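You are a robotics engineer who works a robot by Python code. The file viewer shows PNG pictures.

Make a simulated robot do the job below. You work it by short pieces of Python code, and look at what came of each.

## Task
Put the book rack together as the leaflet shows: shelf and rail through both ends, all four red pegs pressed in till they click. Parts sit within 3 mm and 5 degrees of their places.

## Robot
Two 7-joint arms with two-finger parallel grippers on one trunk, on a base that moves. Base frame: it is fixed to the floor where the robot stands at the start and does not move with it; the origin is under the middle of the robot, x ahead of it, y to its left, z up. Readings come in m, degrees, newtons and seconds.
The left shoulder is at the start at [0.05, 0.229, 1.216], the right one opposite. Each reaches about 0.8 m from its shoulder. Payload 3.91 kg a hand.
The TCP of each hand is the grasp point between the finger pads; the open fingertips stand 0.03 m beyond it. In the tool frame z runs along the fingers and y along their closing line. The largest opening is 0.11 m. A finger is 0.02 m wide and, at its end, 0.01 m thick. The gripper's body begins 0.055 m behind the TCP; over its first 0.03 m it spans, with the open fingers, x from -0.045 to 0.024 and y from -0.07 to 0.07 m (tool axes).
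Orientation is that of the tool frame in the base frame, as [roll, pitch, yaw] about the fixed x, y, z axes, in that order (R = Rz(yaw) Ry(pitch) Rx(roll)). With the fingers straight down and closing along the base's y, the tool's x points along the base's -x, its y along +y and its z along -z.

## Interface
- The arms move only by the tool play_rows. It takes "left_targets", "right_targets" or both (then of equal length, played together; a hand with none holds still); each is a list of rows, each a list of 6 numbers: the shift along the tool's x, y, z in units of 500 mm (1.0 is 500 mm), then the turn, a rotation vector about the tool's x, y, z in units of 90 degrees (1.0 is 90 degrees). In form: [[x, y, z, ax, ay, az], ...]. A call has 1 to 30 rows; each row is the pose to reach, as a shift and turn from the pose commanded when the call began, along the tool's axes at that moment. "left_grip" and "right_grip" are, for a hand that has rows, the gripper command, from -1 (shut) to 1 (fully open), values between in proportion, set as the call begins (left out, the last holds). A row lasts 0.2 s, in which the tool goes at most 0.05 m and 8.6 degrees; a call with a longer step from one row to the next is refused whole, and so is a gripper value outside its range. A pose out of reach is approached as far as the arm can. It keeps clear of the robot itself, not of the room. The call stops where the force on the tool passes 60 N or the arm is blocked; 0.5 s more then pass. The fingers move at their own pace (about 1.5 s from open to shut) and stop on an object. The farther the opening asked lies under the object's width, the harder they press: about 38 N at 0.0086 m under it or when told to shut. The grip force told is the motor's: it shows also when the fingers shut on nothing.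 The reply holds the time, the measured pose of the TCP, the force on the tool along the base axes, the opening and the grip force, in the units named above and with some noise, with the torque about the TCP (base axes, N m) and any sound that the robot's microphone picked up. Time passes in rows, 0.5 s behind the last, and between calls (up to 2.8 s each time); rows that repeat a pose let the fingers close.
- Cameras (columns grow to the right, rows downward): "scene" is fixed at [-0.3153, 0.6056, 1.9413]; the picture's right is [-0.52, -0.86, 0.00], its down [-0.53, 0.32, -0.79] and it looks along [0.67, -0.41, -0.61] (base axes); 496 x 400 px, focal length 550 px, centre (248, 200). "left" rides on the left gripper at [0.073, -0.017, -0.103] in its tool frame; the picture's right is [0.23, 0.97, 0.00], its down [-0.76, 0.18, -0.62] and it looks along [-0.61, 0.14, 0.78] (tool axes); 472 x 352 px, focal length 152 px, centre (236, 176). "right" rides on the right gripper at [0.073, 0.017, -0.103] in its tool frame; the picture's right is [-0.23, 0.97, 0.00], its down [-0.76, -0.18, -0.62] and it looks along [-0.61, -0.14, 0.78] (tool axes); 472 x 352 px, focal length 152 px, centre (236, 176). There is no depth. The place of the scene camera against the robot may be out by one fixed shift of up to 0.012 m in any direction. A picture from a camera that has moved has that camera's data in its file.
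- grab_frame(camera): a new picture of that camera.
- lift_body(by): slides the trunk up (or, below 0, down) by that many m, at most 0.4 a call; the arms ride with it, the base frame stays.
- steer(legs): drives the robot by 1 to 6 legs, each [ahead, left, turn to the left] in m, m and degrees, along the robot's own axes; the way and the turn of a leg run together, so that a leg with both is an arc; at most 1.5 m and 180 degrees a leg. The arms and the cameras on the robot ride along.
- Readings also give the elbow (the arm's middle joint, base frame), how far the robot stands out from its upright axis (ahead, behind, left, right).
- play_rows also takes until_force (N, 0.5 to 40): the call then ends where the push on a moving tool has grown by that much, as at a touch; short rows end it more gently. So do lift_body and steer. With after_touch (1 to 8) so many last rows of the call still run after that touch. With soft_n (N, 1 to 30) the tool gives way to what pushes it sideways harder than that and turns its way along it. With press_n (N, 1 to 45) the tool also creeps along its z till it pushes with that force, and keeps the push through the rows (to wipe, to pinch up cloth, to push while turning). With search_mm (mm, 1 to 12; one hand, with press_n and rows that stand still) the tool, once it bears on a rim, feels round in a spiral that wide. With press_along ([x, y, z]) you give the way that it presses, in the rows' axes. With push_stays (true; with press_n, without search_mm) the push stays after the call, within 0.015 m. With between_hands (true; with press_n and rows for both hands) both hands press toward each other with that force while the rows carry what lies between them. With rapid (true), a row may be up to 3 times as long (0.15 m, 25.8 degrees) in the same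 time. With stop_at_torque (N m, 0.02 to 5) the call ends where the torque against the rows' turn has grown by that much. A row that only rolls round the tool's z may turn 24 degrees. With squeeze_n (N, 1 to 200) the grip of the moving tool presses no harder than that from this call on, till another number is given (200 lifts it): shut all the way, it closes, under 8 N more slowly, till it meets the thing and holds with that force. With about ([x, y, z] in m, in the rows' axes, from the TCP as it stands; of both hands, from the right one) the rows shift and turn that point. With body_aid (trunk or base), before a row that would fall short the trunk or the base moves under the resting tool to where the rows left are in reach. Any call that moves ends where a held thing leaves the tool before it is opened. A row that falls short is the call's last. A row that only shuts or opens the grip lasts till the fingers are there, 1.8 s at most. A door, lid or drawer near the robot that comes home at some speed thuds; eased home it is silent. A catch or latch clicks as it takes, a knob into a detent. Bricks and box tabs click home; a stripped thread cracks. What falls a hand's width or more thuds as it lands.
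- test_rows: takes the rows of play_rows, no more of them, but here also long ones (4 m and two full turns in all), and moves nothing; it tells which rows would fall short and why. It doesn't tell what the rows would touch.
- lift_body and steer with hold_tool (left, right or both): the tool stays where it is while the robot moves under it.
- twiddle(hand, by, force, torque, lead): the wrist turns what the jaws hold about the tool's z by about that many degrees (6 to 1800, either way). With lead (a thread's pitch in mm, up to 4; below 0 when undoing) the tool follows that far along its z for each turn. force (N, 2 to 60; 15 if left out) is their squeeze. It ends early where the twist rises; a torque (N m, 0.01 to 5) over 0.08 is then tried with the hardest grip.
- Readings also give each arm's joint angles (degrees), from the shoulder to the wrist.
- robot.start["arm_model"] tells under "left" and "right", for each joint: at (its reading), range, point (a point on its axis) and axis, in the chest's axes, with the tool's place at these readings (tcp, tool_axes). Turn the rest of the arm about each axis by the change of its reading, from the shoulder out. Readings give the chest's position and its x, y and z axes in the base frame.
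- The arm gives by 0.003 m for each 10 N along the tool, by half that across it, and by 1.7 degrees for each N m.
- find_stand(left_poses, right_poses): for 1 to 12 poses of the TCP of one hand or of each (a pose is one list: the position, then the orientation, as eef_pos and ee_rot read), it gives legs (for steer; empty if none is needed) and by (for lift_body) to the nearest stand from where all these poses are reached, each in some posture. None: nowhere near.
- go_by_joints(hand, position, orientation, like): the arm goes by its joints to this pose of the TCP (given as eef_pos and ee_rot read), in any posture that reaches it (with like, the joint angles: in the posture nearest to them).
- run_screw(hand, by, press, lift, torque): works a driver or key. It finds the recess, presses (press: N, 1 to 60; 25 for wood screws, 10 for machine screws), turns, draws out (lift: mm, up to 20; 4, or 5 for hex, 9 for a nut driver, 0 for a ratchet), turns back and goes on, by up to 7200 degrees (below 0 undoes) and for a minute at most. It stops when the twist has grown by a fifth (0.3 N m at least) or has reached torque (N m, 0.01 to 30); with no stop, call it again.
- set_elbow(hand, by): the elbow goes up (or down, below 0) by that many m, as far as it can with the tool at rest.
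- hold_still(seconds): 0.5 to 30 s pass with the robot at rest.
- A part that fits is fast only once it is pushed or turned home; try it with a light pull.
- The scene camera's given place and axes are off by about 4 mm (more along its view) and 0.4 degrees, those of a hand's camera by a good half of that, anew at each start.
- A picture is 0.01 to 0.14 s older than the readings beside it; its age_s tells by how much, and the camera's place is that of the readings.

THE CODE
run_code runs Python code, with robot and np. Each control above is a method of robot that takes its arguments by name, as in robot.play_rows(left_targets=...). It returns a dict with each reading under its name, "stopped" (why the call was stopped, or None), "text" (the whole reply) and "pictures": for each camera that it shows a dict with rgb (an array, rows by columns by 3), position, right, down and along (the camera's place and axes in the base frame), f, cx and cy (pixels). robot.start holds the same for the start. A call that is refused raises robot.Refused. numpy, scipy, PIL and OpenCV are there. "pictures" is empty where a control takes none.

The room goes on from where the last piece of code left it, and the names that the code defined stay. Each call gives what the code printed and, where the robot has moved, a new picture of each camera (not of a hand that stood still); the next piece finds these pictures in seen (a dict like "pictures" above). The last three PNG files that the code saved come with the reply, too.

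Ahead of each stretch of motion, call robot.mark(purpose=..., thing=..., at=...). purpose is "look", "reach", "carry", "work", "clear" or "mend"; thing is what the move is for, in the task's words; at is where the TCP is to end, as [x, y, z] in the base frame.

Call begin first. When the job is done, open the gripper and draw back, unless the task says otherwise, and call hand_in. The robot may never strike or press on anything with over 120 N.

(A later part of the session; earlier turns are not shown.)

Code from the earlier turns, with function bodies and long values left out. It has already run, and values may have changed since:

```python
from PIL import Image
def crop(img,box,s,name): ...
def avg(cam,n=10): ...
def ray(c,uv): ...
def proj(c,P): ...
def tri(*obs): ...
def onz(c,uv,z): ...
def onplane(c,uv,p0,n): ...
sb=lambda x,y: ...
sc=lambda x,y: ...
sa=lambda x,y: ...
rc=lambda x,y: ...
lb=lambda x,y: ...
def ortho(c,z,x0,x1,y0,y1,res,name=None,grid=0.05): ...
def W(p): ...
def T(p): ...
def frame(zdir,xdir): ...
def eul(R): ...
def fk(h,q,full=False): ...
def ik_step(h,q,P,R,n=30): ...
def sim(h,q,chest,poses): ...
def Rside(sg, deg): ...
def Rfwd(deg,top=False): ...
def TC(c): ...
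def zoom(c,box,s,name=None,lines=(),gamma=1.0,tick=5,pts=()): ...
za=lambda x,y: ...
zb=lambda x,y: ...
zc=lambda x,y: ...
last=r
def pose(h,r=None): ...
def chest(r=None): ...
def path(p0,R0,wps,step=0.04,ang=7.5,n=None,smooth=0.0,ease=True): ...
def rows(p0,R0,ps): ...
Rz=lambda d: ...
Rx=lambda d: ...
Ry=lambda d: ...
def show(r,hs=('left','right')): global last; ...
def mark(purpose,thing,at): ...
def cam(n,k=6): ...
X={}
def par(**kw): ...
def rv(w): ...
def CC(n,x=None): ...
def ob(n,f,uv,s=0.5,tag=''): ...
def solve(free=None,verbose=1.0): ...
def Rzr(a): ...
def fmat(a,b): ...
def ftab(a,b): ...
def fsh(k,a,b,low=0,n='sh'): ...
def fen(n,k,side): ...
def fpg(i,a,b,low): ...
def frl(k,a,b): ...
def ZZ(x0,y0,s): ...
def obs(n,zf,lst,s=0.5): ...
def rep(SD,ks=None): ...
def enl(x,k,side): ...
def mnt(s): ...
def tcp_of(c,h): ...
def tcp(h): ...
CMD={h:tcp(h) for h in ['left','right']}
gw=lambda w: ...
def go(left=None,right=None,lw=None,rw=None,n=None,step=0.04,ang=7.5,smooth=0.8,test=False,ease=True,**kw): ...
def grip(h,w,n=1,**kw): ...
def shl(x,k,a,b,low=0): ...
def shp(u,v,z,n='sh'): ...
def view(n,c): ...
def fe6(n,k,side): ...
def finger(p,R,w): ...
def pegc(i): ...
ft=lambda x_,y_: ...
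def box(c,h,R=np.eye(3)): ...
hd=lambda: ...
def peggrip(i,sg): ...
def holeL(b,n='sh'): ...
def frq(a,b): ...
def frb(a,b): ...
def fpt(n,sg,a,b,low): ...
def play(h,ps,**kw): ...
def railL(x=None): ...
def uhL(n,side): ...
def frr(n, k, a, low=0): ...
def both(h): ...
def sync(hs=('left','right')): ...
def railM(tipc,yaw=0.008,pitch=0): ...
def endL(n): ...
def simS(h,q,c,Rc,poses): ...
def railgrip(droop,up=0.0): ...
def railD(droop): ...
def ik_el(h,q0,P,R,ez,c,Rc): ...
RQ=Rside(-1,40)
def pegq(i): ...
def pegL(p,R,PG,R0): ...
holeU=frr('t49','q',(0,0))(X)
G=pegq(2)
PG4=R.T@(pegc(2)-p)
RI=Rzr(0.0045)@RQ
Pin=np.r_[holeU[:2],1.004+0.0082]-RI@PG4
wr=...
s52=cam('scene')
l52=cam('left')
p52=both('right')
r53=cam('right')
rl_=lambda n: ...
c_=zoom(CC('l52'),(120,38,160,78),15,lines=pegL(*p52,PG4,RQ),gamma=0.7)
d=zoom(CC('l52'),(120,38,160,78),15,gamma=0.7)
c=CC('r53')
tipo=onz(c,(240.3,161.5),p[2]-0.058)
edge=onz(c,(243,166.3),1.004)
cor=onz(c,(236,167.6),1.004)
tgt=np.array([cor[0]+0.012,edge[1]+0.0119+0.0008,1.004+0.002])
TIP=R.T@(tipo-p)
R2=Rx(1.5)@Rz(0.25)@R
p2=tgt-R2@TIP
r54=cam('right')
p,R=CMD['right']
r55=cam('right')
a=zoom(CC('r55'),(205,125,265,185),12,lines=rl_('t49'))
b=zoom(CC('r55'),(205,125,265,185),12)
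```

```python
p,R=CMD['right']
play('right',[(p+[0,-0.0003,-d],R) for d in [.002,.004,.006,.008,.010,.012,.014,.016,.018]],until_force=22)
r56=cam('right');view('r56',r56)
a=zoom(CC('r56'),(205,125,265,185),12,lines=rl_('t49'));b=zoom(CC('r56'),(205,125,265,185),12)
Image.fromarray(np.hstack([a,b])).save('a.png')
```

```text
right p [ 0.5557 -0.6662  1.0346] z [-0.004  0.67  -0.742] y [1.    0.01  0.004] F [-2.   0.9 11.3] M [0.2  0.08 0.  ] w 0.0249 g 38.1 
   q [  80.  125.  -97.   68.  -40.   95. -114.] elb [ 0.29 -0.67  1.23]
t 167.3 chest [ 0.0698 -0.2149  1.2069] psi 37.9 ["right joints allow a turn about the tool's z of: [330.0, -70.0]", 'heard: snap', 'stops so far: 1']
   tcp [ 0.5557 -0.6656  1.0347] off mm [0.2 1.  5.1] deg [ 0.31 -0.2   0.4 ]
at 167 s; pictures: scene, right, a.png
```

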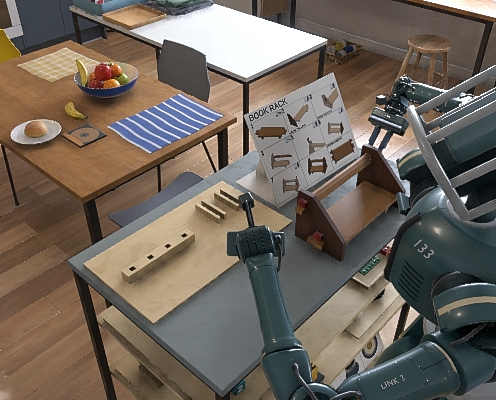

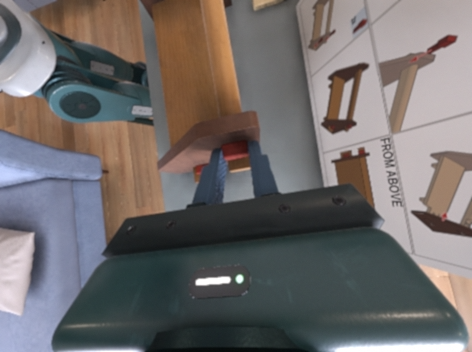

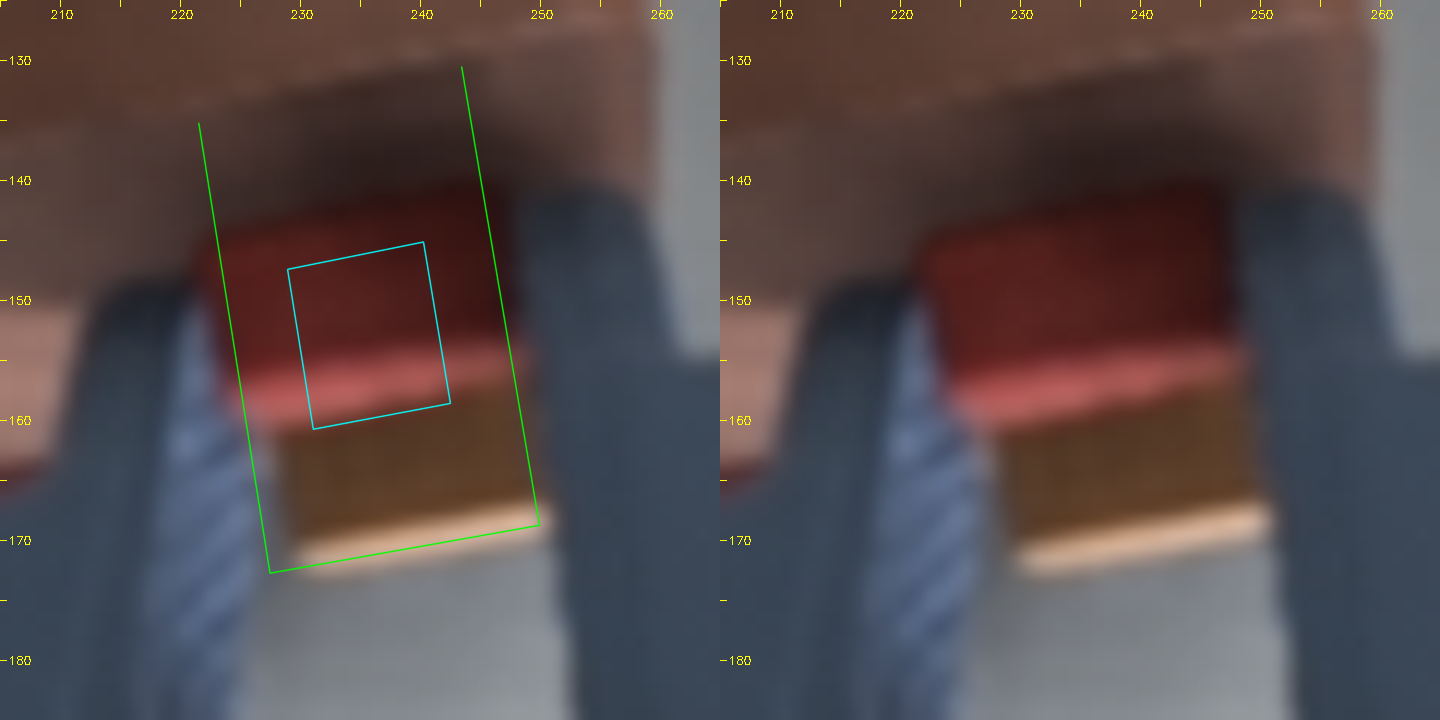

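```python
p,R=CMD['right']
play('right',[(p+[-0.0003,0.0005,d],R) for d in [.003,.006,.0077]],until_force=17)
r57=cam('right');view('r57',r57)
zoom(CC('r57'),(205,125,265,185),12,'a.png');
```

```text
right p [ 0.5565 -0.6658  1.0358] z [-0.008  0.66  -0.751] y [ 1.     0.01  -0.001] F [ 0.8 -0.  -2.4] M [-0.11  0.01  0.01] w 0.0249 g 38.0 
   q [  80.  126.  -96.   69.  -41.   94. -113.] elb [ 0.28 -0.67  1.24]
t 168.2 chest [ 0.071  -0.2149  1.209 ] psi 37.9 ["right joints allow a turn about the tool's z of: [330.0, -70.0]", 'stops so far: 1']
   tcp [ 0.5559 -0.6654  1.0366] off mm [ 0.7  0.6 -0.7] deg [-0.37 -0.12  0.25]
at 168 s; pictures: scene, a.png
```

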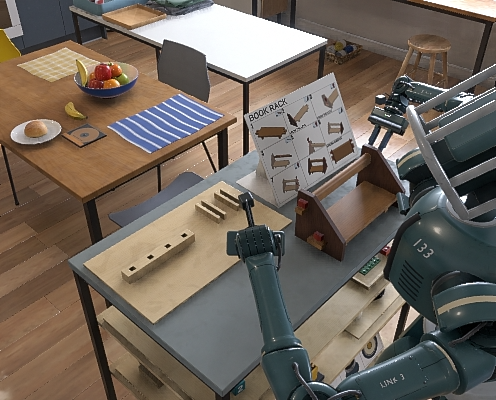

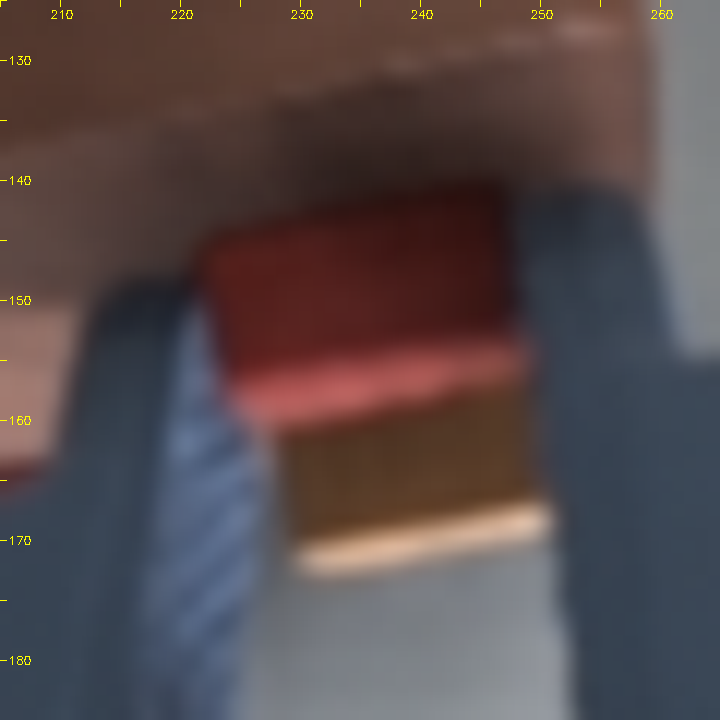

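```python
p,R=CMD['right']
Pend=np.array([0.525,-0.735,1.11])
mark('clear','fourth red peg',Pend)
go(right=[(p+[0,0,-0.002],R)],rw=0.05,n=2)
p,R=CMD['right']
wr=[(p+[0,-0.025,0.025],R),(Pend,Rside(-1,32))]
go(right=wr,test=True)
go(right=wr,left=[CMD['left']],rw=0.11,lw=0.11,step=0.022)
r58=cam('right',10);view('r58',r58);l58=cam('left',10);view('l58',l58);s58=cam('scene',12);view('s58',s58)
zoom(CC('r58'),(160,0,310,150),7,'a.png',gamma=0.7);zoom(CC('l58'),(260,0,410,140),8,'b.png',gamma=0.6);zoom(CC('s58'),(285,135,415,270),8,'c.png',gamma=0.7);
```

```text
right p [ 0.5568 -0.666   1.0355] z [-0.006  0.66  -0.751] y [ 1.     0.008 -0.001] F [ 0.2 -1.1 -0.2] M [-0.03 -0.    0.01] w 0.0498 g 0.0 
   q [  80.  125.  -96.   69.  -41.   94. -113.] elb [ 0.29 -0.67  1.24]
t 169.2 chest [ 0.0709 -0.2148  1.2092] psi 37.9 ["right joints allow a turn about the tool's z of: [330.0, -70.0]", 'stops so far: 1']
   right tcp [ 0.5565 -0.6658  1.036 ] off mm [1.2 0.2 0.7] deg [-0.25 -0.17  0.26]
4 every row is in reach
left p [0.4332 0.0266 1.1617] z [ 0.503 -0.559 -0.659] y [-0.743 -0.669 -0.   ] F [ 0.3 -0.2 -0.5] M [ 0.03 -0.02 -0.02] w 0.1098 g 0.1 
   q [ 88.  33. -73. 106. -76.  58. -14.] elb [0.09 0.28 1.2 ]
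right p [ 0.5257 -0.7356  1.1104] z [-0.004  0.533 -0.846] y [1.    0.007 0.   ] F [-0.9  0.2  0.7] M [ 0.   -0.02  0.02] w 0.11 g 0.1 
   q [  69.  128.  -83.   60.  -46.  105. -118.] elb [ 0.28 -0.67  1.27]
t 170.7 chest [ 0.0709 -0.2148  1.2092] psi 37.9 ["left joints allow a turn about the tool's z of: [160.0, -260.0]", "right joints allow a turn about the tool's z of: [340.0, -60.0]", 'stops so far: 1']
   left tcp [0.4327 0.0269 1.1621] off mm [1.  0.4 1.1] deg [ 0.03 -0.02  0.06]
   right tcp [ 0.5254 -0.7353  1.1092] off mm [ 0.4 -0.3 -0.8] deg [0.24 0.06 0.43]
at 171 s; pictures: scene, right, left, a.png, b.png, c.png
```

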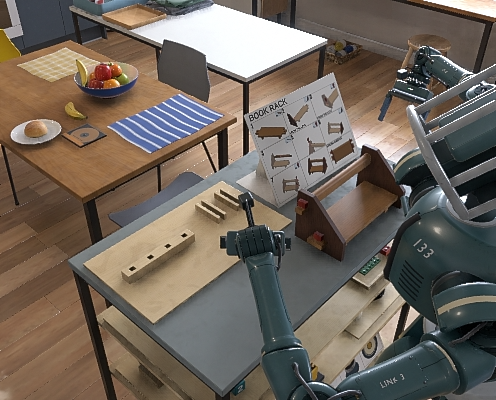

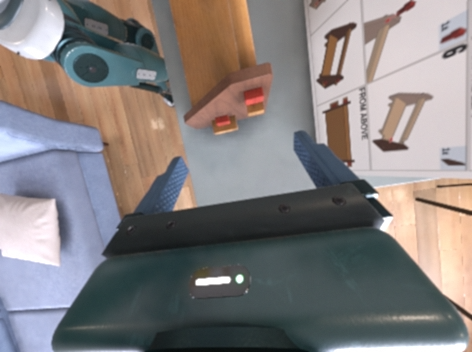

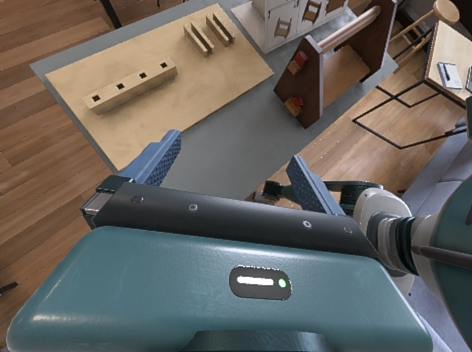

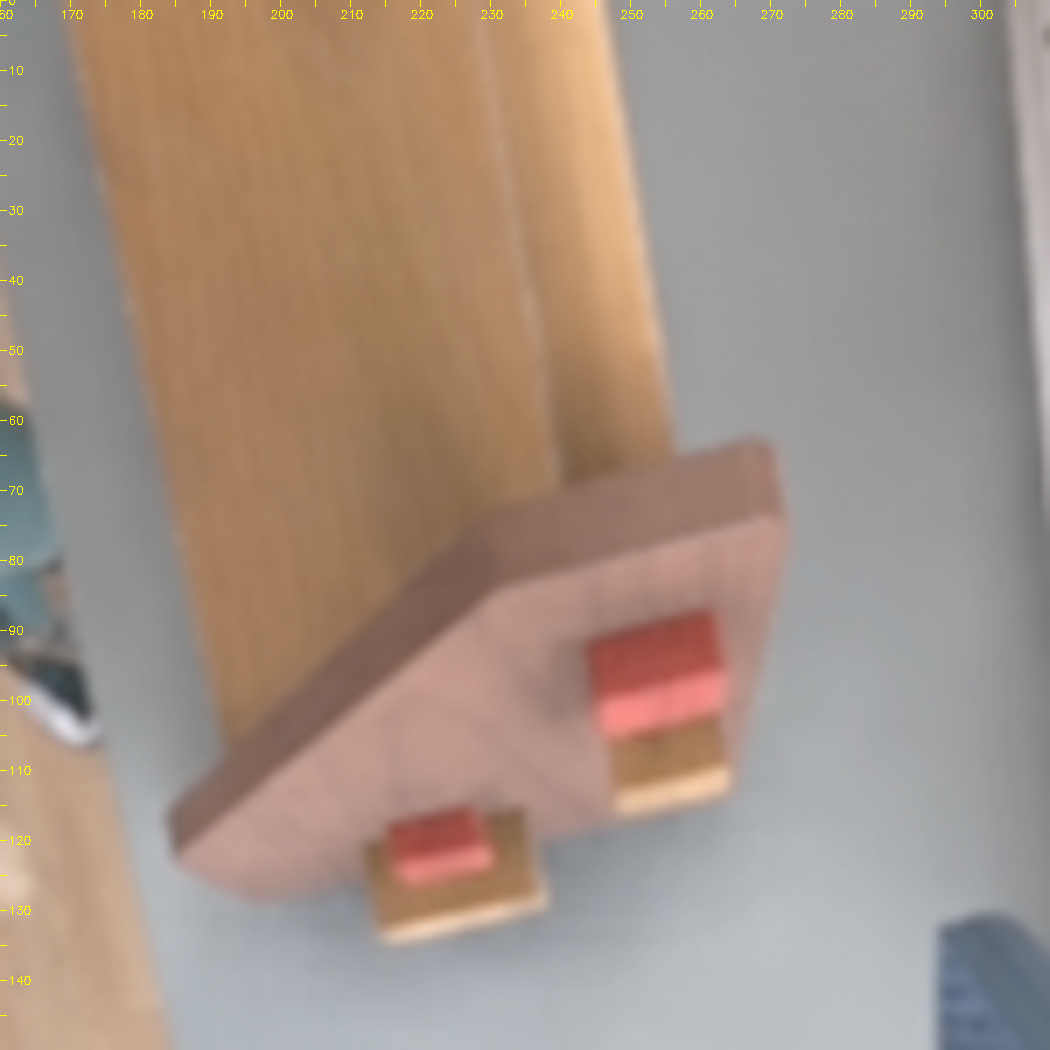

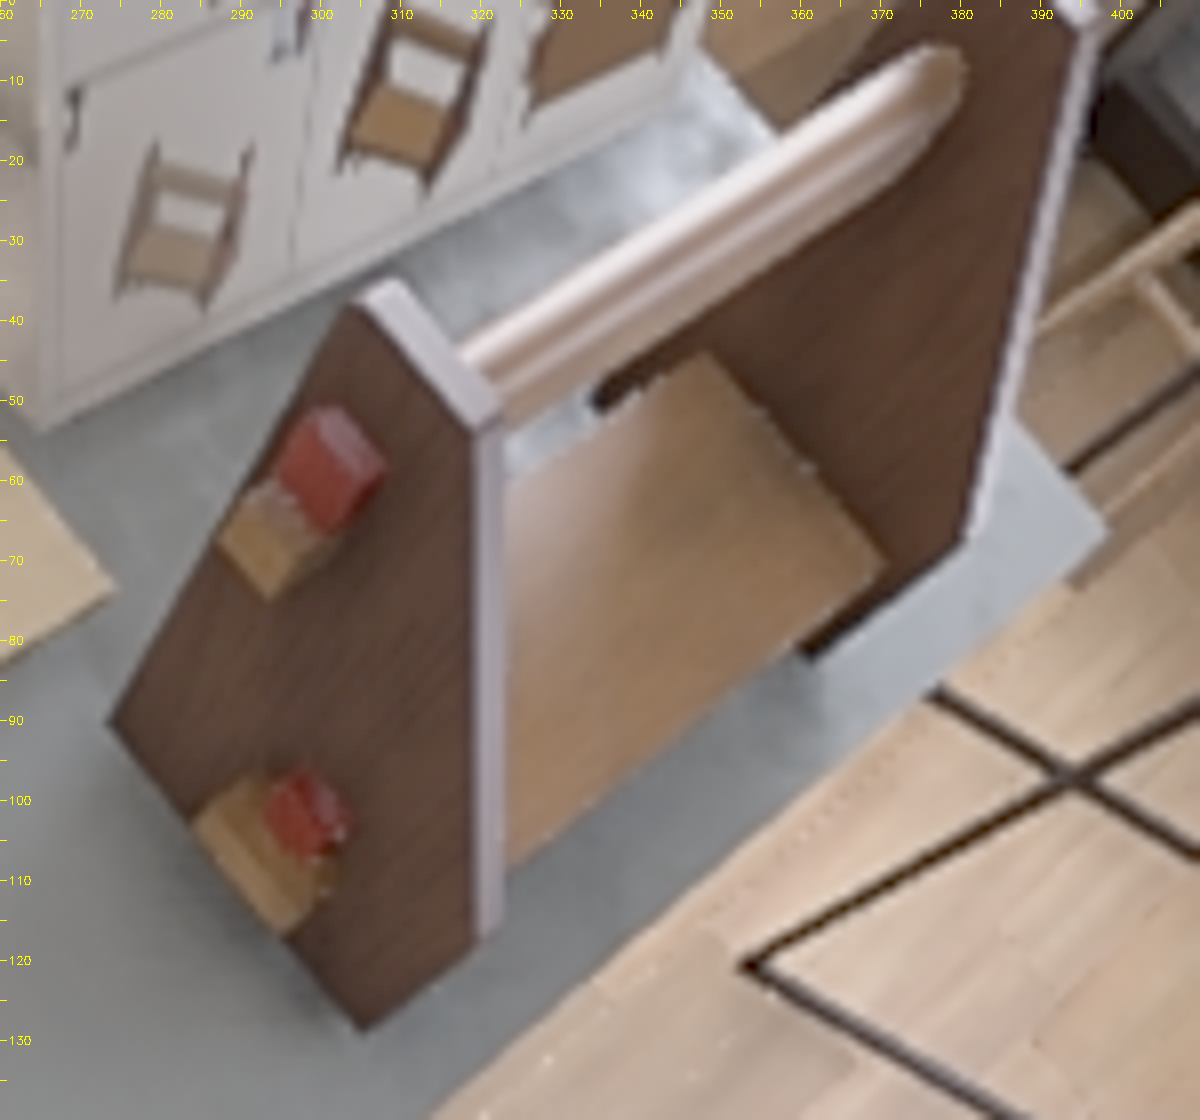

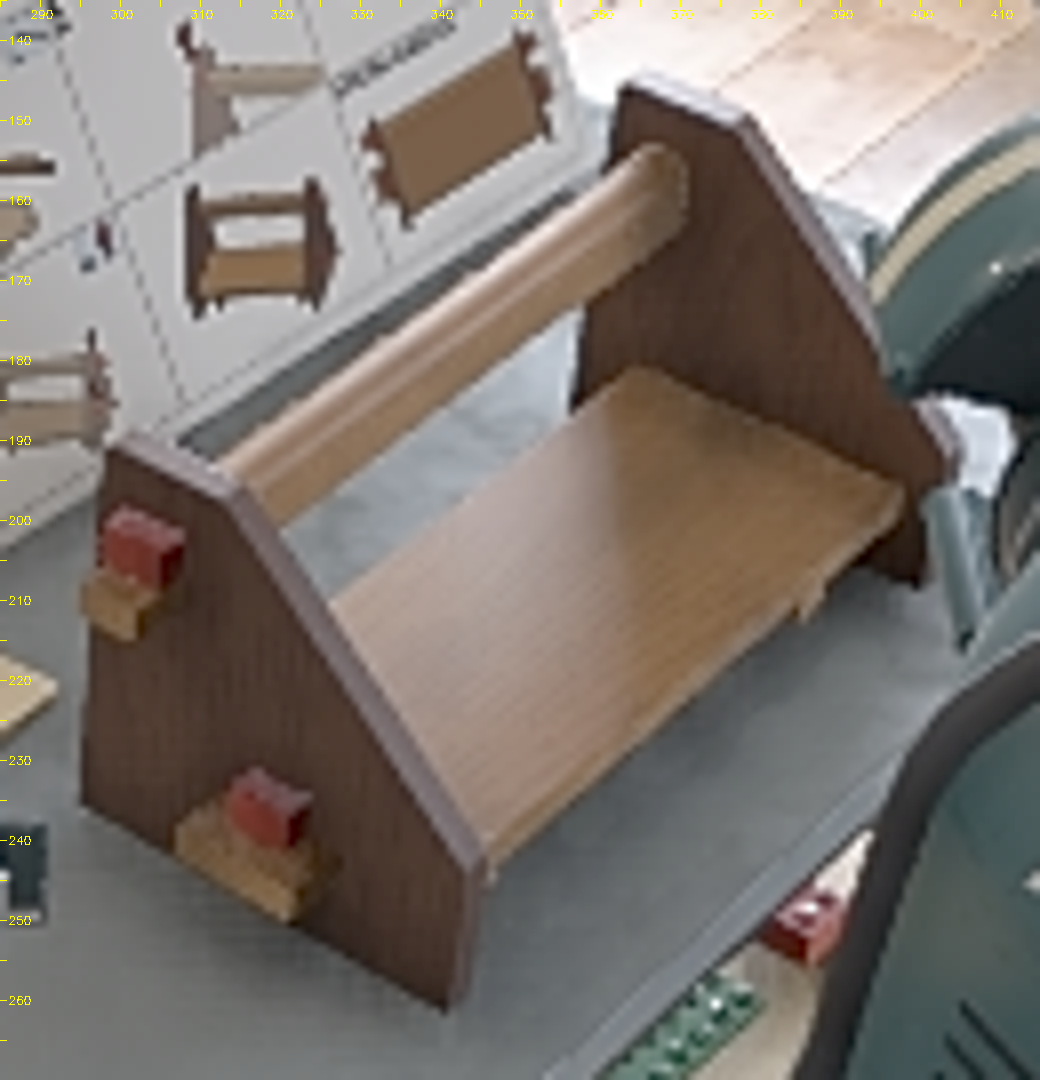

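Request:
hand_in()

```text
Handed in.
```

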